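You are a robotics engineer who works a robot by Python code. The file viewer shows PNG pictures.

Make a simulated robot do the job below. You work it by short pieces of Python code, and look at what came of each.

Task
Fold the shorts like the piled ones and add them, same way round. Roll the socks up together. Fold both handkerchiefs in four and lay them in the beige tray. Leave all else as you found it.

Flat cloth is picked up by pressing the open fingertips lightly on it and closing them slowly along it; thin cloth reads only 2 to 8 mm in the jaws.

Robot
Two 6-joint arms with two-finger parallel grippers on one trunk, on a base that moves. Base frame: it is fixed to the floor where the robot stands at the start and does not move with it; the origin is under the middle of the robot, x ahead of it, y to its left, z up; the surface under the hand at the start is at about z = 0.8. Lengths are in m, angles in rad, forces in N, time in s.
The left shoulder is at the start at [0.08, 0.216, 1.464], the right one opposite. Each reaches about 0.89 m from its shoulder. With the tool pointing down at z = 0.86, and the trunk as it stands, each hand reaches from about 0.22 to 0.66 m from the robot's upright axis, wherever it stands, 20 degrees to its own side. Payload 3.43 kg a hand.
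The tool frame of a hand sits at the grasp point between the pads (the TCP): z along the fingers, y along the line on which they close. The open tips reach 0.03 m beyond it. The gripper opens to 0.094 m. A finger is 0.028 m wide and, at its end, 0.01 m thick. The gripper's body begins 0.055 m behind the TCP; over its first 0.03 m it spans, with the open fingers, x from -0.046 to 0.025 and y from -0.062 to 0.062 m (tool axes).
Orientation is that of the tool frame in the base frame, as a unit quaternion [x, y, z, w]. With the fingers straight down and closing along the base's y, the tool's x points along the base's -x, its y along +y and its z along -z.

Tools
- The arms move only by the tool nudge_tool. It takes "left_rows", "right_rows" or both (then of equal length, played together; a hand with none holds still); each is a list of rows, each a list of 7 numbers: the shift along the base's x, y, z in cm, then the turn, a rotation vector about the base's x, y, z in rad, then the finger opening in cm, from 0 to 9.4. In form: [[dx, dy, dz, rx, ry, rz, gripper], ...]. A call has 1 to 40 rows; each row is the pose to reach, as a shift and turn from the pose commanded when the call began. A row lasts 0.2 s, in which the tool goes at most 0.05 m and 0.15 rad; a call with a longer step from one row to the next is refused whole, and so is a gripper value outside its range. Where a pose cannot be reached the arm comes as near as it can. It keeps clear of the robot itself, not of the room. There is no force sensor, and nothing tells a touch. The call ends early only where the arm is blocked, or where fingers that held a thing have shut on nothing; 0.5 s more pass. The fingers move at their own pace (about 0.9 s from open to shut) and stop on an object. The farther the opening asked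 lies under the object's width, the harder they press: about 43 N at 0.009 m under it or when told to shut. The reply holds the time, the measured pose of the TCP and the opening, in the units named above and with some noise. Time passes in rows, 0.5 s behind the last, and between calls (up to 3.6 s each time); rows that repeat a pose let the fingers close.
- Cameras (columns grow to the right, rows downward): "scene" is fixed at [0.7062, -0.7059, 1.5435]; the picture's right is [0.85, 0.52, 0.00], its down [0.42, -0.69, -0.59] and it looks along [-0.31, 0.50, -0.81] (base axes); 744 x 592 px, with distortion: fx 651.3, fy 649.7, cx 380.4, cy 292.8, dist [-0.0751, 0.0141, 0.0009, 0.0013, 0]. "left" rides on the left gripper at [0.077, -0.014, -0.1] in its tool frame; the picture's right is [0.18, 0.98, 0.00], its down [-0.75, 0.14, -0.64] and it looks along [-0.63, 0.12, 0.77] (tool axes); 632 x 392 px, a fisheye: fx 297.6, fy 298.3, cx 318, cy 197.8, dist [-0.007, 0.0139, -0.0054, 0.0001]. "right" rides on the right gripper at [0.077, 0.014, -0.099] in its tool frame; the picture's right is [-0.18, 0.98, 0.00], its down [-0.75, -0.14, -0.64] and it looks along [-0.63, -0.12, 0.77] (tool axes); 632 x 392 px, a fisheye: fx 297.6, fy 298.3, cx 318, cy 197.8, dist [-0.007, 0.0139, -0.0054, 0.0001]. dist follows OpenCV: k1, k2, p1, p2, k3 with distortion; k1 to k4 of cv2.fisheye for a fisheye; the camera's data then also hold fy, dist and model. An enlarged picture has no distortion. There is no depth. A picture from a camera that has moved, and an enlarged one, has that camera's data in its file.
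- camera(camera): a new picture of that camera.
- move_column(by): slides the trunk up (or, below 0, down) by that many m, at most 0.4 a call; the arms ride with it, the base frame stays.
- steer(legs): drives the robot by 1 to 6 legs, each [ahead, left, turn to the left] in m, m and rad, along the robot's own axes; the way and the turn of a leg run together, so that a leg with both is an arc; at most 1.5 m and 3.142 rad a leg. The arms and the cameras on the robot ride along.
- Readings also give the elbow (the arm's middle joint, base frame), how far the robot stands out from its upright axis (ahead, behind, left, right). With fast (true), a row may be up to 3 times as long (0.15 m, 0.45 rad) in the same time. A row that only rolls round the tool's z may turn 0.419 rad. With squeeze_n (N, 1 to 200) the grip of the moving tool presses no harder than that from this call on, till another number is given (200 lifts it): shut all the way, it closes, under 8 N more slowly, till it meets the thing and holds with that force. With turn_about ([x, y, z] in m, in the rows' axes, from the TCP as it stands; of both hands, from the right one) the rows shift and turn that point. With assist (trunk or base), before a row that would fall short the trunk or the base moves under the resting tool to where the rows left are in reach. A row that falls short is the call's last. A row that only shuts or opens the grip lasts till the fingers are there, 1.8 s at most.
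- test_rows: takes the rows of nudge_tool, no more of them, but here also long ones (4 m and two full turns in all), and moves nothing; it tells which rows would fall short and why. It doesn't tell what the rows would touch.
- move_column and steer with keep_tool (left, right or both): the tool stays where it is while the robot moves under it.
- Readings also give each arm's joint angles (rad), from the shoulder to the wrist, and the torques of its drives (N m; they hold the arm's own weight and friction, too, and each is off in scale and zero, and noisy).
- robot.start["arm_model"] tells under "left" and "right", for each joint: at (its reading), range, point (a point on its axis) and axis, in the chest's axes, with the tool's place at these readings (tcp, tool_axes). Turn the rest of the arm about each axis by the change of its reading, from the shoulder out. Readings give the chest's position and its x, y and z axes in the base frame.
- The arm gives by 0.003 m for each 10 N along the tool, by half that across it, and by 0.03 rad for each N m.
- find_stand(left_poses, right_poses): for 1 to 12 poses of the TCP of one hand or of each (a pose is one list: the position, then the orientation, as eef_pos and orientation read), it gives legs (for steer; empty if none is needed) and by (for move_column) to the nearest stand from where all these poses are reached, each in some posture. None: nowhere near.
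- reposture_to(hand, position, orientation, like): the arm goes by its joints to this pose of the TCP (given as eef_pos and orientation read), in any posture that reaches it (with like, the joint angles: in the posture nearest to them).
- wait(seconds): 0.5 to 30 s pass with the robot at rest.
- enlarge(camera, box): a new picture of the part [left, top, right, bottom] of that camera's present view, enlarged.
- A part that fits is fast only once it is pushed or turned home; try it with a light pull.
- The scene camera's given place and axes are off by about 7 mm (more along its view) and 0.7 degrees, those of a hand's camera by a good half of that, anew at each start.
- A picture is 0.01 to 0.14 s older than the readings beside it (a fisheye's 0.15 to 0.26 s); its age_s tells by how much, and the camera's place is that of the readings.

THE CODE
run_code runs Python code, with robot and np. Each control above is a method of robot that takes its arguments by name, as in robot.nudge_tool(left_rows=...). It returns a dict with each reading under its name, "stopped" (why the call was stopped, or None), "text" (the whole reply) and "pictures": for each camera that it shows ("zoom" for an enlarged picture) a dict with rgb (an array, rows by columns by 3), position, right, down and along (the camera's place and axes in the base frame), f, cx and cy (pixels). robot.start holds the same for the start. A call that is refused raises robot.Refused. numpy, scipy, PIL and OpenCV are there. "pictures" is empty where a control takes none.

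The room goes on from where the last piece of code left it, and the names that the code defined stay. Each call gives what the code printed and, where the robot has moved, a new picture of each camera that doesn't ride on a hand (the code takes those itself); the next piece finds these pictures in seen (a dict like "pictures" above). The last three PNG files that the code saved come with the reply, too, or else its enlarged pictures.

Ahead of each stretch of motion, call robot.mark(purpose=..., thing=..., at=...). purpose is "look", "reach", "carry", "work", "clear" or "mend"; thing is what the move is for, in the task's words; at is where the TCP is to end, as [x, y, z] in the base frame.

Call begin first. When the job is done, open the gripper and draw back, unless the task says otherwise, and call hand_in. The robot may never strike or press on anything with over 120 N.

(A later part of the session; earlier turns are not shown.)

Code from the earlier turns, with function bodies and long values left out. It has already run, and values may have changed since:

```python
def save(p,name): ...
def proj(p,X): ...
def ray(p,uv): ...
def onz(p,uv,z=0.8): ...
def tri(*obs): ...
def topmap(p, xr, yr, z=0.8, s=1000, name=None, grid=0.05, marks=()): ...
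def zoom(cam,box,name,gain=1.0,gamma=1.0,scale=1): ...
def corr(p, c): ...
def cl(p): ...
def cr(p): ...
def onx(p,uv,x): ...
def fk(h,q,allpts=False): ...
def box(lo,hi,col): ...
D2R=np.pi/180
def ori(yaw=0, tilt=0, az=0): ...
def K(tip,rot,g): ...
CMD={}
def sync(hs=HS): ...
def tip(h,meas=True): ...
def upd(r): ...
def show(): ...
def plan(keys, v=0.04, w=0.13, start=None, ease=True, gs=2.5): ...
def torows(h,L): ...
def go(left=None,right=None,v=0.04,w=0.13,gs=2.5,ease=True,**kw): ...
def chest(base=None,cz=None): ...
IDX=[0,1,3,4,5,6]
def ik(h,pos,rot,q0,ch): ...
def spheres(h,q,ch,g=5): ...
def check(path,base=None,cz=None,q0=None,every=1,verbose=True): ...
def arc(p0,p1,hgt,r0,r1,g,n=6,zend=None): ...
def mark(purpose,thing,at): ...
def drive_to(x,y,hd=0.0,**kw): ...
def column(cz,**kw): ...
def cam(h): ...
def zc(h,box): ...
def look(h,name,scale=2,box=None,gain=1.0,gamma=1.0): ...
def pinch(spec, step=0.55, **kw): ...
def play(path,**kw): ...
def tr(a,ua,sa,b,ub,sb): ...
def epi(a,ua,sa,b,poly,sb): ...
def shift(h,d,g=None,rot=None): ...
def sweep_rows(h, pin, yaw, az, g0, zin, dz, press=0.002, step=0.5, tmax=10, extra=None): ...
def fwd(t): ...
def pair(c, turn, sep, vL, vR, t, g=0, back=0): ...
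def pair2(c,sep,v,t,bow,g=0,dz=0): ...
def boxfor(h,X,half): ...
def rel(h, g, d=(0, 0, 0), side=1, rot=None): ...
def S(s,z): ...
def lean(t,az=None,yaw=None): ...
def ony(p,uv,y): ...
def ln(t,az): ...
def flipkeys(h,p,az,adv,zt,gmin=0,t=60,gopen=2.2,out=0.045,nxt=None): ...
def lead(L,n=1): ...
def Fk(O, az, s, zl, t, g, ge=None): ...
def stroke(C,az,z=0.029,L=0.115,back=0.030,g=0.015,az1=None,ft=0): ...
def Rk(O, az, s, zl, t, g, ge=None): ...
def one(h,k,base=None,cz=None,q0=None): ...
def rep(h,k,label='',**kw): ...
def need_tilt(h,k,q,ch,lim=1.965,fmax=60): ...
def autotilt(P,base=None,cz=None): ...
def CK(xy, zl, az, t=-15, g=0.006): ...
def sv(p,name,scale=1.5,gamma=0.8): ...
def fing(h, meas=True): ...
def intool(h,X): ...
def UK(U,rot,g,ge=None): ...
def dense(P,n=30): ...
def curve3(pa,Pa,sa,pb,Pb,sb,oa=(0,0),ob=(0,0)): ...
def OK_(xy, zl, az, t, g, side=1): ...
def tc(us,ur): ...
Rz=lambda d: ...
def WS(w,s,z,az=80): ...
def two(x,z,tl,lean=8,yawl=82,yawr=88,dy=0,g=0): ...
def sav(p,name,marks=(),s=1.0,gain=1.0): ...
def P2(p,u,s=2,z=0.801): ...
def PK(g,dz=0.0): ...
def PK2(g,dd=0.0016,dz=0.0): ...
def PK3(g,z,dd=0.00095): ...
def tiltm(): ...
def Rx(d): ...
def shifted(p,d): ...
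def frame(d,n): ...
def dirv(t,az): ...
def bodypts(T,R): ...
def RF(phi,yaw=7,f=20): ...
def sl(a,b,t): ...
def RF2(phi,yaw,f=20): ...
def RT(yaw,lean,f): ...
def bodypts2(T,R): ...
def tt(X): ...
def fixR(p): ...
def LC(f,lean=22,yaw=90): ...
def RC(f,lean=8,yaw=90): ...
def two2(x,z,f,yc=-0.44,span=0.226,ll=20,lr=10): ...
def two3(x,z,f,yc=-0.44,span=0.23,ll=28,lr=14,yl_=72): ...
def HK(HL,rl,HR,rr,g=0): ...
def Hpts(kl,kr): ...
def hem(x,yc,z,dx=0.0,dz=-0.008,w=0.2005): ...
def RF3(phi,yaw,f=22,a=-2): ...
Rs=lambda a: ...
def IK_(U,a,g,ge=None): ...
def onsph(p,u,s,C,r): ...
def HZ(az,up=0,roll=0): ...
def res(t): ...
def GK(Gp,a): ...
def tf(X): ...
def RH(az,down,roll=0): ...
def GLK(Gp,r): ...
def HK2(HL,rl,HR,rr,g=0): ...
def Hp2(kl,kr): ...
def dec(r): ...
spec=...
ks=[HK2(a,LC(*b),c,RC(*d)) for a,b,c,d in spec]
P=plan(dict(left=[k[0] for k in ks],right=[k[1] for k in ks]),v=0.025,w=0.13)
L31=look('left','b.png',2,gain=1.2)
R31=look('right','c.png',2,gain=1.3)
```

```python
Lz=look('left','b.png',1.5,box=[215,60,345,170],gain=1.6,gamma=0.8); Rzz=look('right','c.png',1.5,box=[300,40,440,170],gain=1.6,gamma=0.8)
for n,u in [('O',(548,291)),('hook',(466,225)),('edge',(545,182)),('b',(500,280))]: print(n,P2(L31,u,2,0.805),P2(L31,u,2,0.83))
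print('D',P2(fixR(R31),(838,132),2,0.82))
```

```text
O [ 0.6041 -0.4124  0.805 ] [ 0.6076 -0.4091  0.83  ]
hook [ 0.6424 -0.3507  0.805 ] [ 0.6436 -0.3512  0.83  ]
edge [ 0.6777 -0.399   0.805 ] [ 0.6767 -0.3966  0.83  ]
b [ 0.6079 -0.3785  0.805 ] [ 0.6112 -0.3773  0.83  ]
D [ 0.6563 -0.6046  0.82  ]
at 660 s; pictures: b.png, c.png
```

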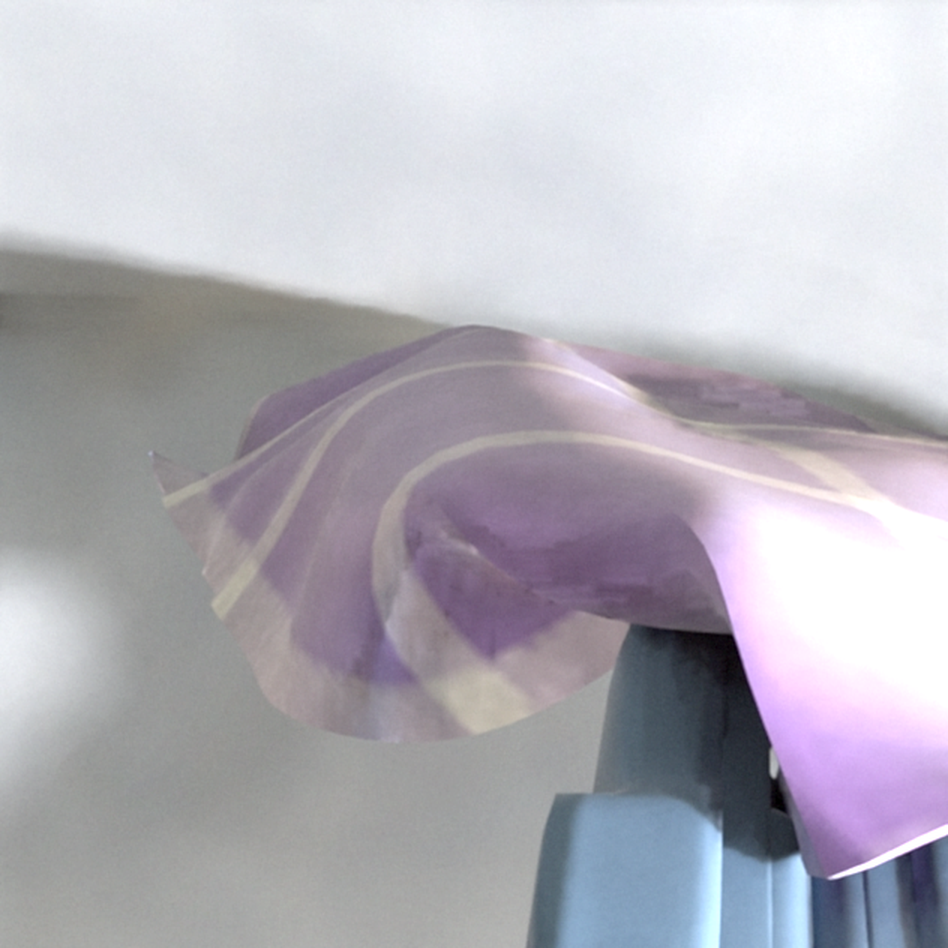

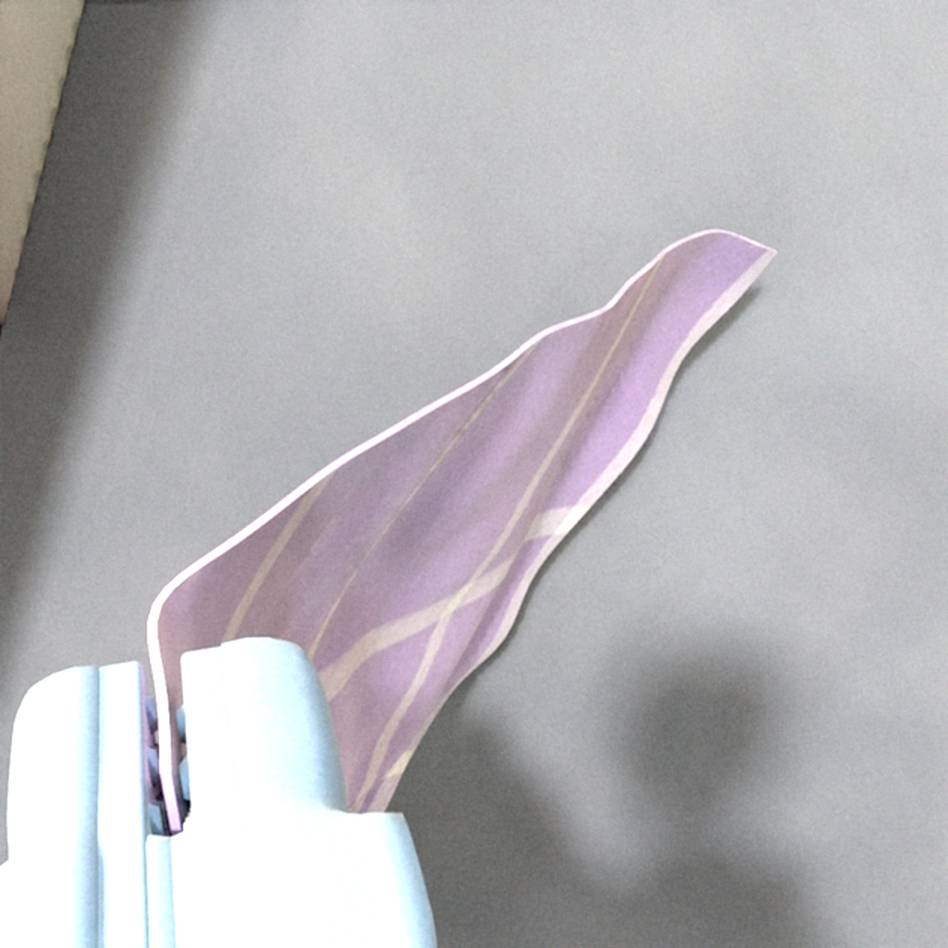

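```python
spec=[([0.682,-0.385,1.085],(17,-6,-176),[0.688,-0.579,1.080],(21,5,112)),
      ([0.615,-0.398,1.074],(24,0,-178),[0.622,-0.593,1.066],(28,6,106)),
      ([0.525,-0.406,1.018],(28,10,-186),[0.53,-0.602,1.008],(28,10,100)),
      ([0.44,-0.408,0.925],(22,20,-200),[0.44,-0.605,0.92],(20,14,94)),
      ([0.388,-0.405,0.832],(18,28,-212),[0.380,-0.602,0.845],(18,18,90))]
ks=[HK2(a,LC(*b),c,RC(*d)) for a,b,c,d in spec]
for k in ks: print([np.round(x[0]+0.03*x[1].apply([0,0,1]),4) for x in k])
P=plan(dict(left=[k[0] for k in ks],right=[k[1] for k in ks]),v=0.022,w=0.12); print(len(P['left'])); q=check(P,every=2)
print(robot.test_rows(left_rows=torows('left',P['left']),right_rows=torows('right',P['right']))['text'])
```

```text
[array([ 0.6756, -0.3885,  1.0582]), array([ 0.699 , -0.5905,  1.0659])]
[array([ 0.612 , -0.3985,  1.0464]), array([ 0.6335, -0.6047,  1.0525])]
[array([ 0.5237, -0.4004,  0.9908]), array([ 0.5407, -0.6128,  0.9931])]
[array([ 0.4356, -0.3953,  0.9007]), array([ 0.4474, -0.6147,  0.9026])]
[array([ 0.3822, -0.3872,  0.8115]), array([ 0.386 , -0.6104,  0.8264])]
23
 0 | l [-0.11  0.51  1.81  0.12 -1.92 -2.92] e0.000 wall0.107 sill0.15 tab0.235 | r [-0.27  0.57  1.72 -0.02 -1.84 -1.81] e0.000 wall0.128 sill0.07 tab0.248 | gap 0.108
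 2 | l [-0.11  0.59  1.66  0.06 -1.93 -2.93] e0.000 wall0.078 sill0.14 tab0.251 | r [-0.25  0.65  1.55  0.00 -1.82 -1.72] e0.000 wall0.096 sill0.05 tab0.266 | gap 0.106
 4 | l [-0.17  0.46  1.86 -0.04 -1.93 -2.93] e0.000 wall0.127 sill0.16 tab0.224 | r [-0.25  0.50  1.78 -0.01 -1.82 -1.67] e0.000 wall0.141 sill0.09 tab0.232 | gap 0.102
 6 | l [-0.24  0.33  2.01 -0.14 -1.93 -2.95] e0.000 wall0.175 sill0.19 tab0.225 | r [-0.26  0.36  1.95 -0.00 -1.81 -1.62] e0.000 wall0.185 sill0.13 tab0.229 | gap 0.100
 8 | l [-0.31  0.22  2.09 -0.24 -1.90 -2.96] e0.000 wall0.212 sill0.21 tab0.254 | r [-0.26  0.24  2.05  0.03 -1.79 -1.57] e0.000 wall0.221 sill0.16 tab0.256 | gap 0.099
10 | l [-0.38  0.10  2.14 -0.34 -1.84 -2.96] e0.000 wall0.248 sill0.22 tab0.255 | r [-0.26  0.12  2.13  0.05 -1.73 -1.53] e0.000 wall0.255 sill0.20 tab0.246 | gap 0.097
12 | l [-0.45  0.02  2.15 -0.41 -1.82 -2.97] e0.000 wall0.274 sill0.24 tab0.226 | r [-0.26  0.02  2.16  0.08 -1.70 -1.49] e0.000 wall0.284 sill0.23 tab0.221 | gap 0.096
14 | l [-0.51 -0.05  2.13 -0.46 -1.82 -2.98] e0.000 wall0.297 sill0.25 tab0.194 | r [-0.25 -0.08  2.17  0.11 -1.65 -1.45] e0.000 wall0.309 sill0.25 tab0.194 | gap 0.097
16 | l [-0.57 -0.11  2.08 -0.51 -1.80 -2.97] e0.000 wall0.319 sill0.27 tab0.160 | r [-0.25 -0.16  2.16  0.15 -1.59 -1.42] e0.000 wall0.333 sill0.28 tab0.166 | gap 0.099
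18 | l [-0.63 -0.16  2.01 -0.54 -1.78 -2.97] e0.000 wall0.337 sill0.29 tab0.123 | r [-0.25 -0.25  2.14  0.18 -1.50 -1.41] e0.000 wall0.357 sill0.30 tab0.137 | gap 0.096
20 | l [-0.69 -0.18  1.91 -0.56 -1.76 -2.96] e0.000 wall0.354 sill0.31 tab0.085 | r [-0.25 -0.32  2.10  0.21 -1.40 -1.40] e0.000 wall0.380 sill0.33 tab0.107 | gap 0.087
22 | l [-0.72 -0.19  1.82 -0.57 -1.73 -2.95] e0.000 wall0.367 sill0.33 tab0.053 | r [-0.25 -0.37  2.06  0.24 -1.32 -1.40] e0.000 wall0.396 sill0.35 tab0.083 | gap 0.077
every row is in reach
at 660 s; pictures: scene
```

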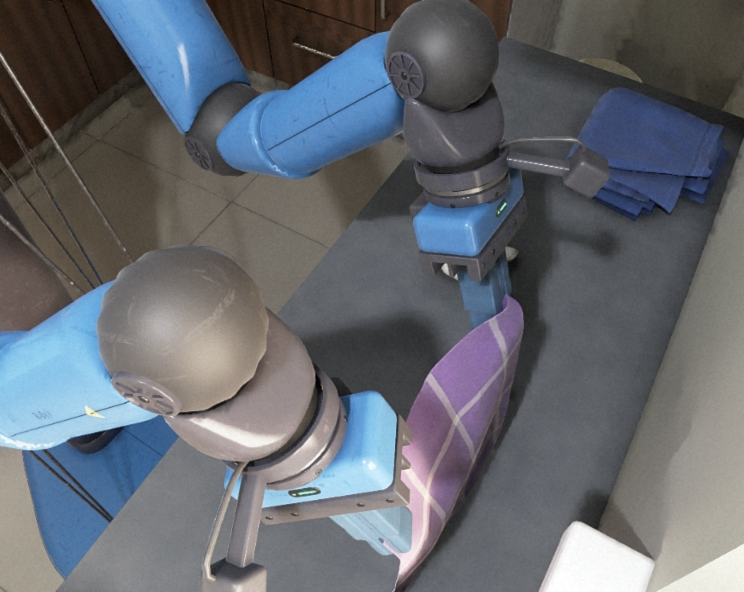

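```python
spec=[([0.680,-0.385,1.094],(18,-6,-176),[0.686,-0.579,1.09],(21,5,112)),
      ([0.625,-0.397,1.074],(23,0,-178),[0.632,-0.592,1.066],(27,6,106)),
      ([0.525,-0.406,1.018],(28,10,-186),[0.53,-0.602,1.008],(28,10,100)),
      ([0.43,-0.408,0.92],(22,20,-200),[0.43,-0.605,0.915],(20,14,94))]
ks=[HK2(a,LC(*b),c,RC(*d)) for a,b,c,d in spec]
P=plan(dict(left=[k[0] for k in ks],right=[k[1] for k in ks]),v=[0.014,0.02,0.022,0.022],w=0.12); print(len(P['left']))
mark('mend','purple handkerchief',ks[-1][1][0])
print(play(P)); show()
S32=look('scene','a.png',1.5,box=[130,330,450,592]); L32=look('left','b.png',2,gain=1.1); R32=look('right','c.png',2,gain=1.2)
```

```text
20
True
left tip [ 0.4254 -0.3959  0.8956] err mm [-0.2 -0.6 -0. ] rot 0.001 open 0.0016 q [-0.609, -0.157, 0.0, 2.077, -0.518, -1.791, -2.946] tau [-0.7, 6.14, 0.99, 8.57, -0.55, 0.15, 0.02]
right tip [ 0.4372 -0.6158  0.8977] err mm [-0.1 -1.1  0.1] rot 0.007 open 0.0018 q [-0.262, -0.22, 0.0, 2.169, 0.152, -1.552, -1.412] tau [-0.35, 3.53, -0.28, 4.68, 0.07, 0.82, -0.07]
t 664.7 base [0.0232, -0.519, -0.014] chest [0.0241, -0.5212, 1.3905]
at 665 s; pictures: scene, a.png, b.png, c.png
```

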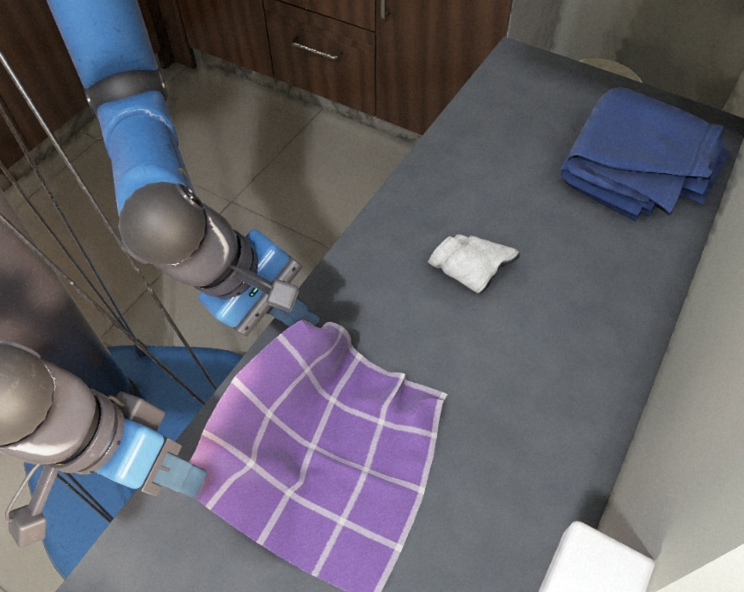

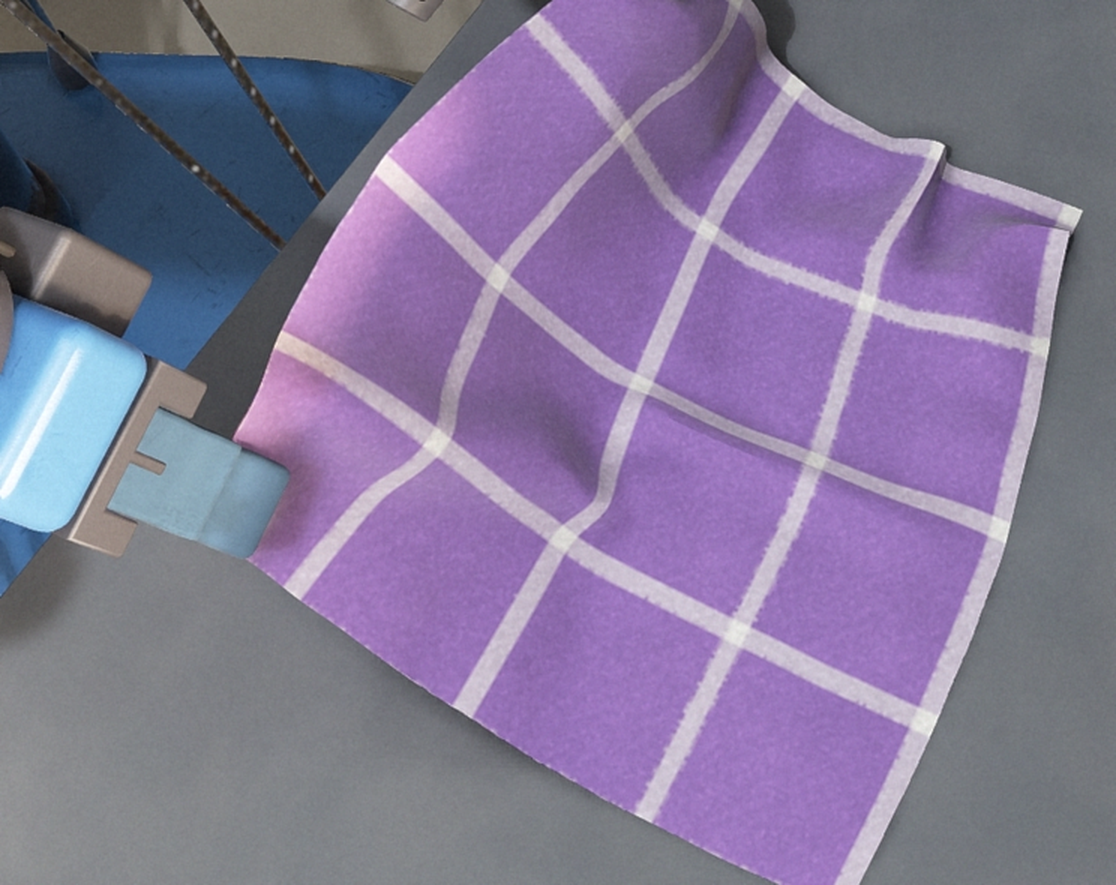

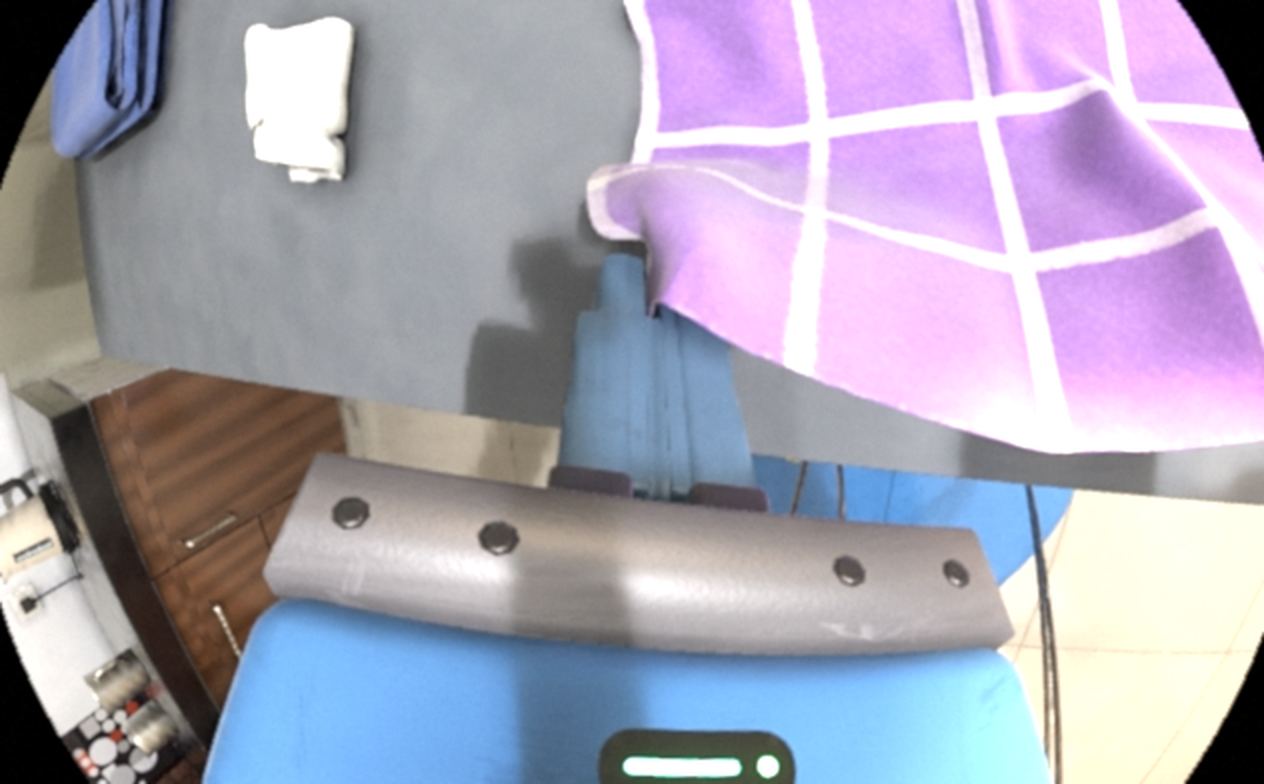

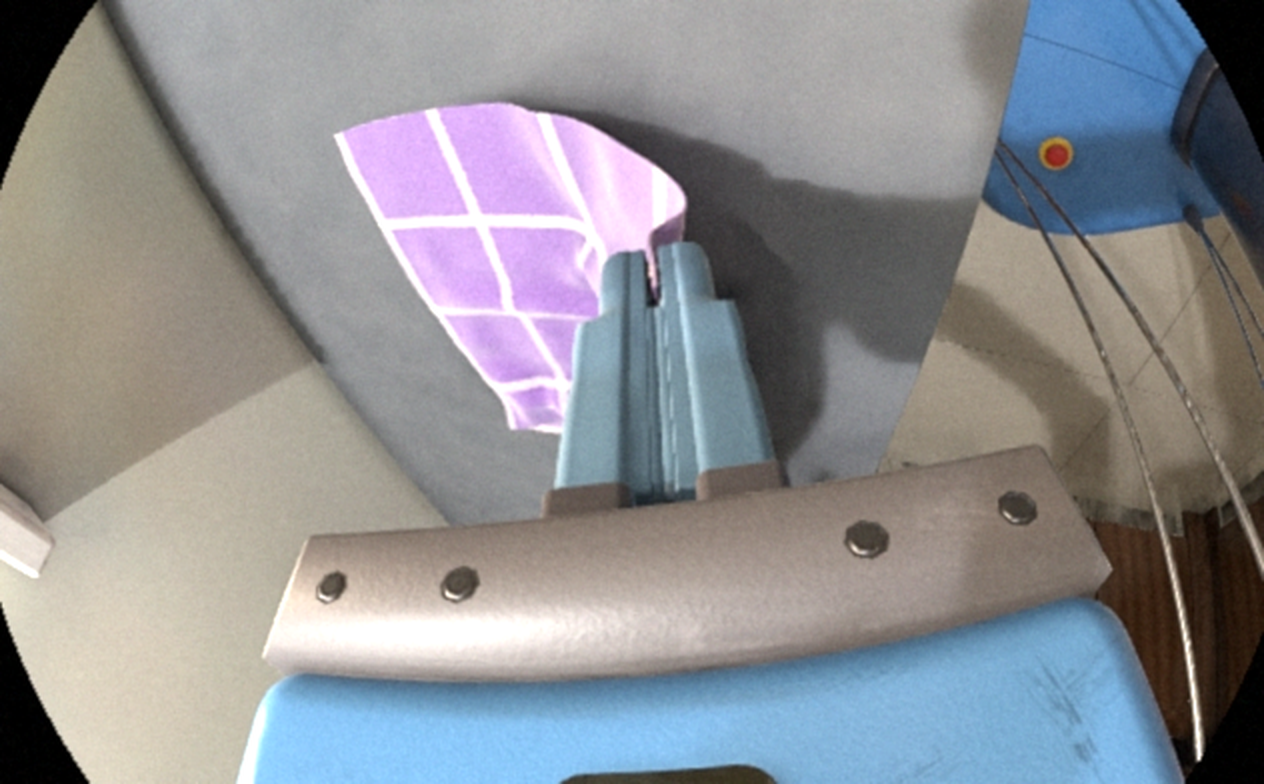

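```python
Ss=shifted(S32,np.array([0.0,-0.0035,0])); Rf=fixR(R32)
for n,u in [('O',(1082,212)),('far q1',(1048,347)),('far mid',(1008,532)),('far q3',(935,724)),('left u3',(938,143)),('left mid',(797,83)),('x11',(866,302)),('x12',(816,459)),('x13',(736,634)),('x21',(706,231)),('x22',(638,385)),('x23',(565,541)),('right u3',(645,818)),('right mid',(464,710))]: print(n,P2(Ss,u,1.5))
print('D',P2(Rf,(334,135)),'O',P2(Rf,(510,429)))
Sz=look('scene','a.png',1.5,box=[250,290,470,450]); Lz=look('left','b.png',1.5,box=[270,50,420,190],gain=0.9)
```

```text
O [ 0.5943 -0.3486  0.801 ]
far q1 [ 0.6091 -0.4041  0.801 ]
far mid [ 0.6295 -0.4724  0.801 ]
far q3 [ 0.6396 -0.5417  0.801 ]
left u3 [ 0.5318 -0.3512  0.801 ]
left mid [ 0.4699 -0.3569  0.801 ]
x11 [ 0.542  -0.4236  0.801 ]
x12 [ 0.5577 -0.4848  0.801 ]
x13 [ 0.5665 -0.5513  0.801 ]
x21 [ 0.4745 -0.4301  0.801 ]
x22 [ 0.4872 -0.4947  0.801 ]
x23 [ 0.4977 -0.5553  0.801 ]
right u3 [ 0.573 -0.616  0.801]
right mid [ 0.5018 -0.6192  0.801 ]
D [ 0.6421 -0.6076  0.801 ] O [ 0.6118 -0.3403  0.801 ]
at 665 s; pictures: a.png, b.png
```

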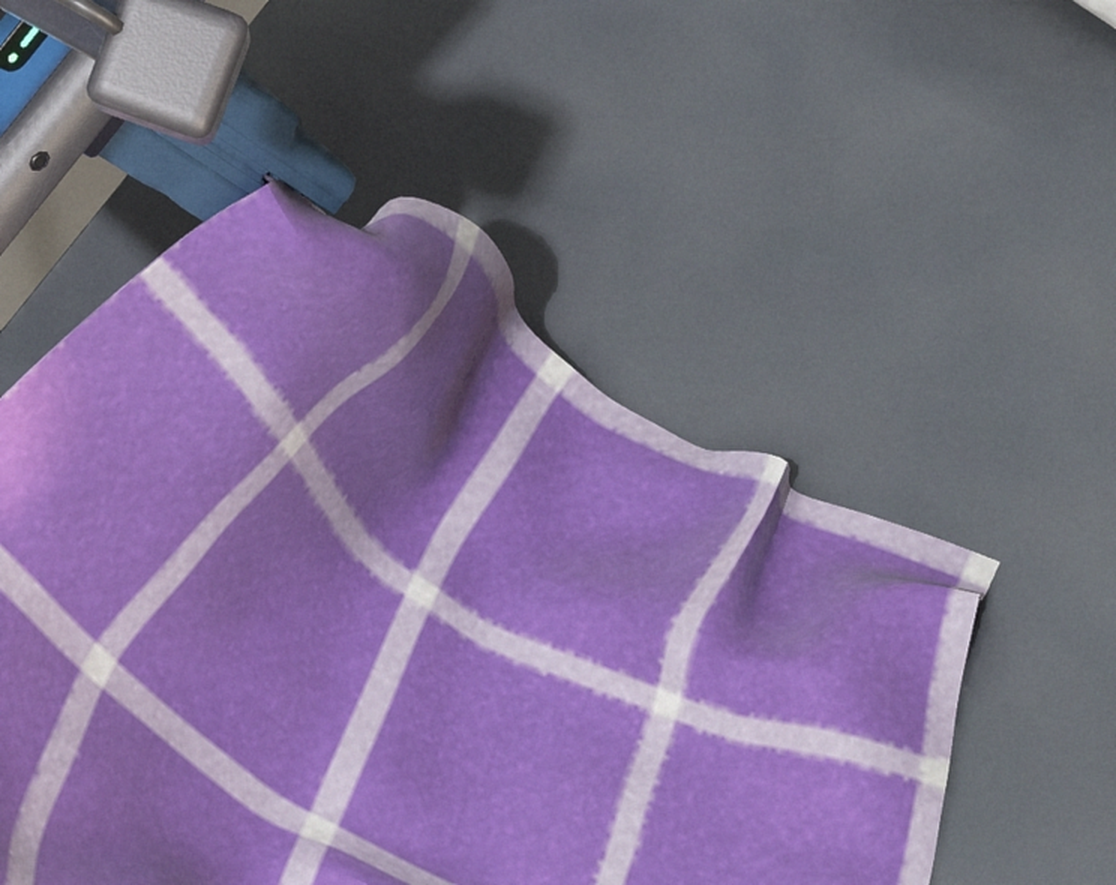

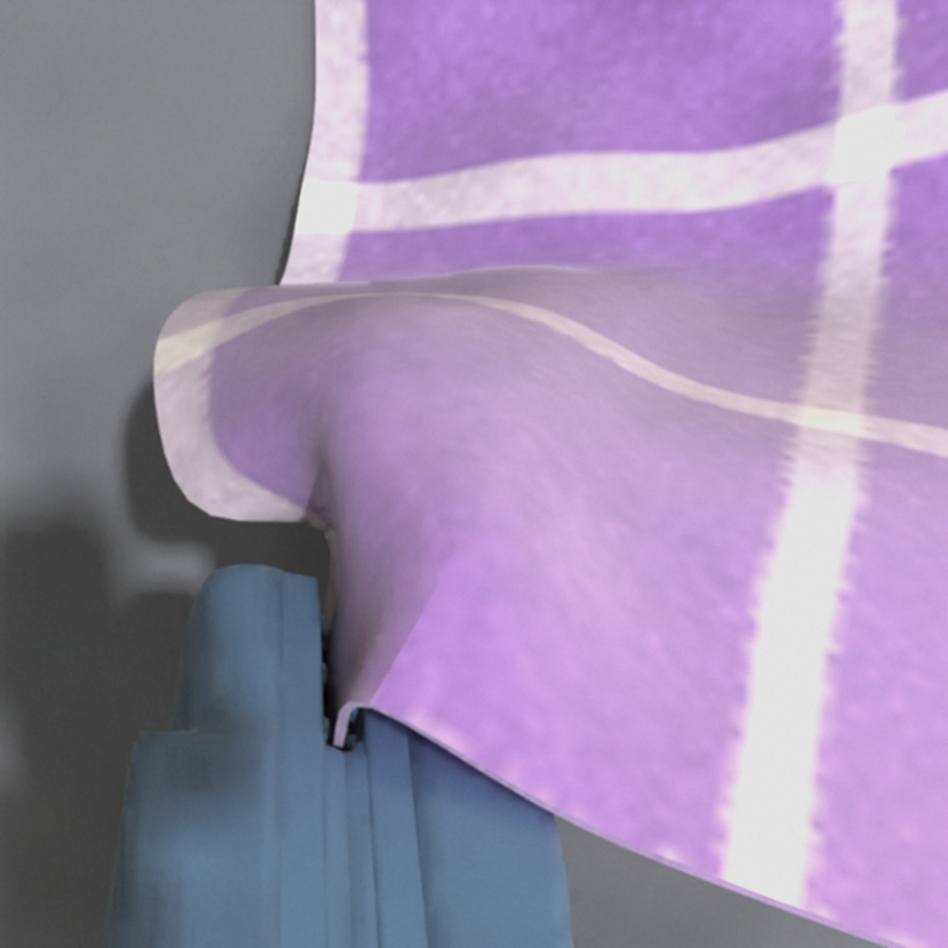

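```python
r1=LC(16,34,-214)
T1=np.array([0.392,-0.372,0.8165]); xo=np.array([np.cos(150*D2R),np.sin(150*D2R),0])
y1=r1.apply([0,1,0]); print(y1,r1.apply([1,0,0]),bodypts2(T1,r1)[:,2].min())
kR=HK2([0,0,0],r1,[0.405,-0.598,0.868],RC(18,16,92))[1]
kl=[K([0.405,-0.385,0.85],LC(19,27,-208),0),K(T1,r1,0)]
kr=[HK2([0,0,0],r1,[0.416,-0.602,0.888],RC(19,15,93))[1],kR]
P=plan(dict(left=kl,right=kr),v=0.016,w=0.1); print(len(P['left'])); q=check(P,every=2)
print([float(round(np.linalg.norm(np.subtract(*Hp2(a,b))),3)) for a,b in zip(P['left'],P['right'])])
```

```text
[-0.4097 -0.6873 -0.5998] [ 0.8831 -0.4636 -0.0721] 0.845251042216522
6
 0 | l [-0.62 -0.16  2.04 -0.53 -1.79 -2.95] e0.000 wall0.336 sill0.29 tab0.135 | r [-0.26 -0.23  2.16  0.16 -1.54 -1.41] e0.000 wall0.352 sill0.30 tab0.148 | gap 0.097
 2 | l [-0.66 -0.16  1.93 -0.57 -1.79 -2.98] e0.000 wall0.344 sill0.30 tab0.099 | r [-0.26 -0.26  2.12  0.17 -1.48 -1.40] e0.000 wall0.360 sill0.31 tab0.130 | gap 0.083
 4 | l [-0.70 -0.14  1.79 -0.62 -1.80 -3.00] e0.003 wall0.350 sill0.31 tab0.060 | r [-0.27 -0.28  2.09  0.19 -1.43 -1.39] e0.000 wall0.369 sill0.32 tab0.112 | gap 0.059
 5 | l [-0.70 -0.14  1.75 -0.63 -1.80 -3.00] e0.004 wall0.352 sill0.32 tab0.049 | r [-0.27 -0.29  2.08  0.19 -1.42 -1.39] e0.000 wall0.371 sill0.32 tab0.107 | gap 0.052
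[0.197, 0.198, 0.2, 0.203, 0.206, 0.209]
at 665 s; pictures: none, as the robot has not moved
```

```python
r1=LC(16,33,-210); T1=np.array([0.392,-0.377,0.816]); y1=r1.apply([0,1,0])
kR=HK2([0,0,0],r1,[0.405,-0.592,0.864],RC(18,20,92))[1]
kl=[K([0.405,-0.386,0.85],LC(19,27,-206),0),K(T1,r1,0),K(T1-0.008*y1+0.001*xo,r1,1.8),K(T1-0.009*y1+0.02*xo,r1,2.0),K(T1-0.009*y1+0.04*xo+[0,0,0.006],r1,2.2),K([0.362,-0.335,0.865],LC(16,15,-185),2.6)]
kr=[HK2([0,0,0],r1,[0.416,-0.599,0.886],RC(19,17,93))[1]]+[kR]*5
P=plan(dict(left=kl,right=kr),v=[0.016,0.014,0.01,0.012,0.014,0.025],w=0.13,gs=0.8); print(len(P['left'])); q=check(P,every=3)
mark('mend','purple handkerchief',kl[-1][0])
print(play(P)); show()
S33=look('scene','a.png',1.5,box=[190,270,470,560]); L33=look('left','b.png',2,gain=1.0)
```

```text
17
 0 | l [-0.62 -0.16  2.05 -0.53 -1.79 -2.94] e0.000 wall0.336 sill0.29 tab0.136 | r [-0.25 -0.23  2.16  0.17 -1.54 -1.41] e0.000 wall0.352 sill0.30 tab0.148 | gap 0.098
 3 | l [-0.67 -0.16  1.90 -0.58 -1.79 -2.95] e0.000 wall0.345 sill0.30 tab0.089 | r [-0.25 -0.27  2.10  0.22 -1.45 -1.42] e0.000 wall0.362 sill0.31 tab0.121 | gap 0.078
 6 | l [-0.70 -0.14  1.76 -0.62 -1.79 -2.96] e0.000 wall0.349 sill0.31 tab0.052 | r [-0.24 -0.29  2.05  0.28 -1.38 -1.44] e0.000 wall0.370 sill0.32 tab0.100 | gap 0.058
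 9 | l [-0.68 -0.17  1.81 -0.62 -1.80 -2.98] e0.000 wall0.356 sill0.32 tab0.057 | r [-0.24 -0.29  2.05  0.28 -1.38 -1.44] e0.000 wall0.370 sill0.32 tab0.100 | gap 0.071
12 | l [-0.66 -0.28  1.95 -0.58 -1.79 -2.93] e0.000 wall0.380 sill0.34 tab0.073 | r [-0.24 -0.29  2.05  0.28 -1.38 -1.44] e0.000 wall0.370 sill0.32 tab0.100 | gap 0.112
15 | l [-0.46 -0.37  2.17 -0.39 -1.69 -2.83] e0.000 wall0.383 sill0.36 tab0.117 | r [-0.24 -0.29  2.05  0.28 -1.38 -1.44] e0.000 wall0.370 sill0.32 tab0.100 | gap 0.159
16 | l [-0.43 -0.39  2.21 -0.36 -1.67 -2.81] e0.000 wall0.384 sill0.36 tab0.126 | r [-0.24 -0.29  2.05  0.28 -1.38 -1.44] e0.000 wall0.370 sill0.32 tab0.100 | gap 0.164
True
left tip [ 0.362  -0.3355  0.8657] err mm [ 0.  -0.5  0.7] rot 0.005 open 0.0267 q [-0.424, -0.389, 0.0, 2.211, -0.36, -1.677, -2.817] tau [-1.2, 1.67, 0.84, 8.76, -0.54, 0.2, 0.08]
right tip [ 0.411  -0.6005  0.8446] err mm [-0.6 -0.8 -0.7] rot 0.004 open 0.0018 q [-0.246, -0.297, 0.0, 2.051, 0.274, -1.381, -1.433] tau [0.18, 2.66, -0.18, 5.09, 0.33, 0.67, -0.12]
t 669.1 base [0.0233, -0.5191, -0.014] chest [0.0242, -0.5213, 1.3905]
at 669 s; pictures: scene, a.png, b.png
```

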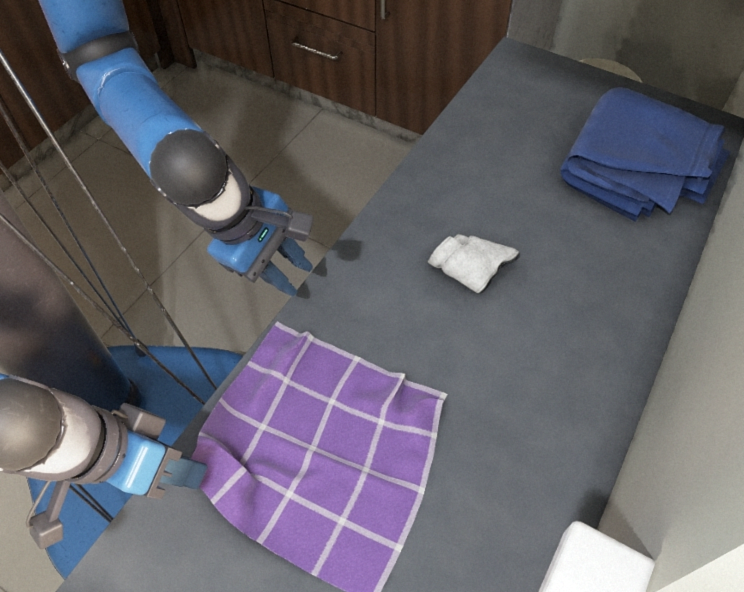

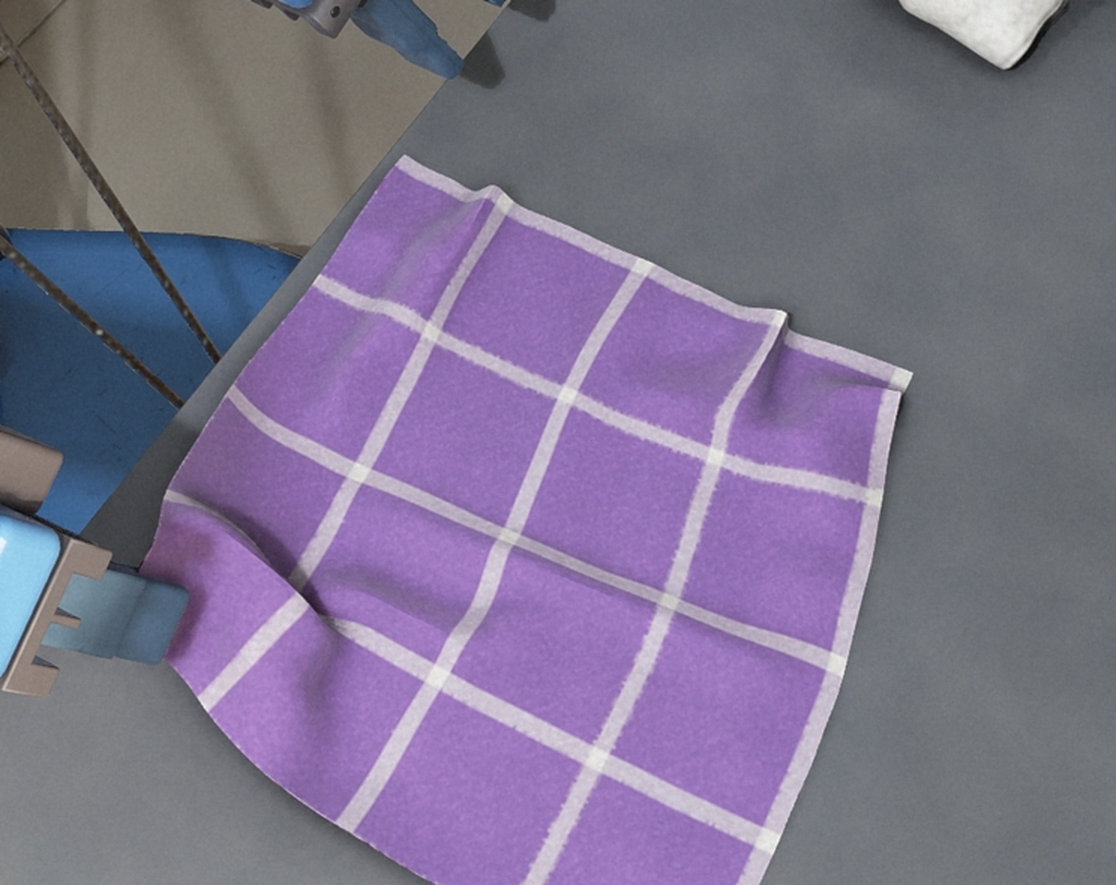

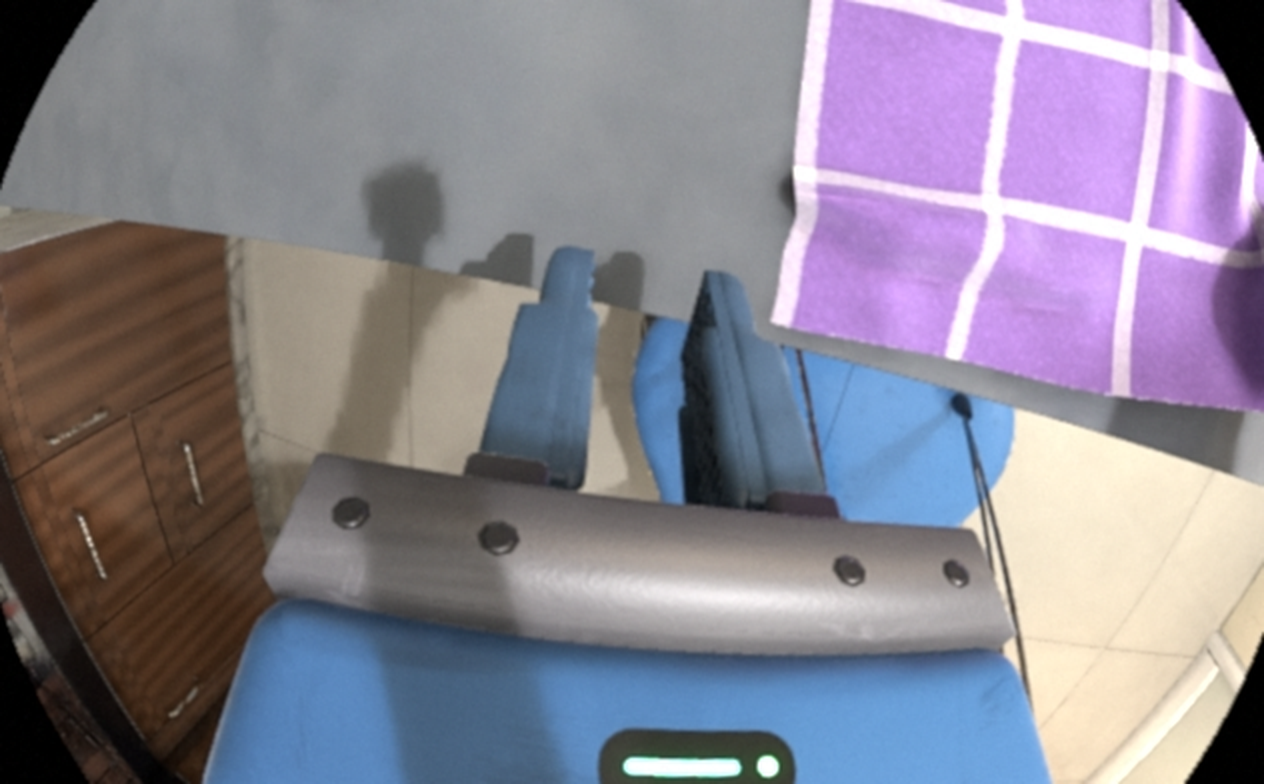

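```python
Ss=shifted(S33,np.array([0.0,-0.0035,0]))
print('B',P2(L33,(771,322)),P2(Ss,(403,155),1.5),'hem',P2(L33,(955,359)),P2(Ss,(317,281),1.5),'side',P2(L33,(793,215)),'table edge',P2(L33,(780,342),2,0.8),P2(L33,(950,385),2,0.8),P2(Ss,(385,160),1.5,0.8))
import types
names=[k for k,v in globals().items() if isinstance(v,types.FunctionType)]
print(names)
```

```text
B [ 0.3491 -0.3703  0.801 ] [ 0.3452 -0.3705  0.801 ] hem [ 0.3538 -0.4405  0.801 ] [ 0.3518 -0.4424  0.801 ] side [ 0.3879 -0.3692  0.801 ] table edge [ 0.3425 -0.3753  0.8   ] [ 0.3435 -0.4425  0.8   ] [ 0.3394 -0.3764  0.8   ]
['save', 'proj', 'ray', 'onz', 'tri', 'topmap', 'zoom', 'least_squares', 'corr', 'res', 'cs', 'cl', 'cr', 'onx', 'fk', 'box', 'ori', 'K', 'sync', 'tip', 'upd', 'show', 'plan', 'torows', 'play', 'go', 'chest', 'ik', 'spheres', 'check', 'arc', 'mark', 'drive_to', 'column', 'cam', 'zc', 'look', 'pinch', 'tr', 'epi', 'shift', 'sweep_rows', 'fwd', 'pair', 'pair2', 'boxfor', 'rel', 'HK', 'S', 'lean', 'sv', 'f', 'ony', 'ln', 'flipkeys', 'P2', 'lead', 'Fk', 'stroke', 'Rk', 'one', 'rep', 'need_tilt', 'autotilt', 'CK', 'fing', 'tc', 'intool', 'UK', 'dense', 'curve3', 'OK_', 'Rz', 'WS', 'two', 'sav', 'PK', 'PK2', 'PK3', 'tiltm', 'Rx', 'shifted', 'frame', 'dirv', 'bodypts', 'sc', 'RF', 'sl', 'RF2', 'RT', 'bodypts2', 'tt', 'fixR', 'LC', 'RC', 'two2', 'two3', 'Hpts', 'hem', 'RF3', 'Rs', 'IK_', 'onsph', 'HZ', 'GK', 'tf', 'RH', 'GLK', 'HK2', 'Hp2', 'dec']
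at 669 s; pictures: none, as the robot has not moved
```

```python
def FK(U,rot,g,ge=None):   # far (upper) finger's inner tip edge at U; for yaw -90 the tool's +y is forward
    ge=g if ge is None else ge
    return K(np.array(U)-rot.apply([0,1,0])*ge/200,rot,g)
for f in (25,32,40,48):
    for ln_ in (0,-12):
        r=LC(f,ln_,-90); k=FK([0.344,-0.383,0.802],r,3.5)
        P=plan(dict(left=[K([0.36,-0.36,0.86],sl(CMD['left'][1],r,0.6),3.5),k]),v=0.045,w=0.145)
        t=robot.test_rows(left_rows=torows('left',P['left']))['text']; q,e=one('left',k,q0=[0,-0.5,0,2,0,-1,-1.3])
        print(f,ln_,r.apply([0,1,0]).round(2),q[IDX].round(2),round(e,3),t[:170])
```

```text
25 0 [0.91 0.   0.42] [-0.55 -0.58  2.08 -0.25 -1.14 -0.94] 0.0 every row is in reach
25 -12 [0.91 0.   0.42] [-0.22 -0.63  2.09  0.13 -0.99 -1.43] 0.0 every row is in reach
32 0 [0.85 0.   0.53] [-0.66 -0.63  2.05 -0.4  -1.01 -0.75] 0.0 every row is in reach
32 -12 [0.85 0.   0.53] [-0.27 -0.68  2.06  0.08 -0.79 -1.38] 0.0 every row is in reach
40 0 [0.77 0.   0.64] [-0.8  -0.66  1.99 -0.63 -0.92 -0.47] 0.0 every row is in reach
40 -12 [0.77 0.   0.64] [-0.35 -0.72  2.   -0.06 -0.56 -1.24] 0.0 every row is in reach
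48 0 [0.67 0.   0.74] [-0.97 -0.67  1.91 -0.89 -0.93 -0.14] 0.0 every row is in reach
48 -12 [0.67 0.   0.74] [-0.48 -0.74  1.92 -0.46 -0.37 -0.82] 0.0 every row is in reach
at 669 s; pictures: scene
```

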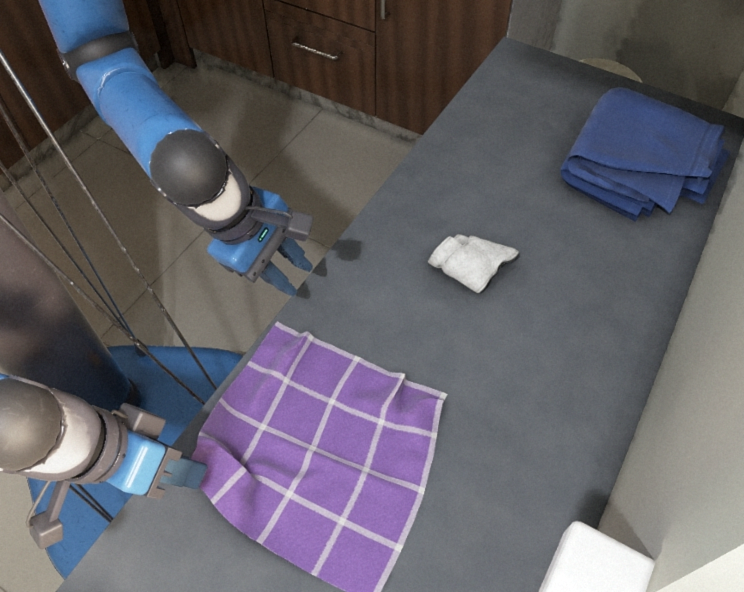

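```python
import inspect
show()
```

```text
left tip [ 0.362  -0.3355  0.8657] err mm [ 0.  -0.5  0.7] rot 0.005 open 0.0267 q [-0.424, -0.389, 0.0, 2.211, -0.36, -1.677, -2.817] tau [-1.2, 1.67, 0.84, 8.76, -0.54, 0.2, 0.08]
right tip [ 0.411  -0.6005  0.8446] err mm [-0.6 -0.8 -0.7] rot 0.004 open 0.0018 q [-0.246, -0.297, 0.0, 2.051, 0.274, -1.381, -1.433] tau [0.18, 2.66, -0.18, 5.09, 0.33, 0.67, -0.12]
t 669.1 base [0.0233, -0.5191, -0.014] chest [0.0242, -0.5213, 1.3905]
at 669 s; pictures: none, as the robot has not moved
```

```python
S=look('scene','a.png',scale=2,box=[120,170,420,400],gamma=0.8)
pl=look('left','b.png',2)
pr=look('right','c.png',2)
```

```text
at 669 s; pictures: a.png, b.png, c.png
```

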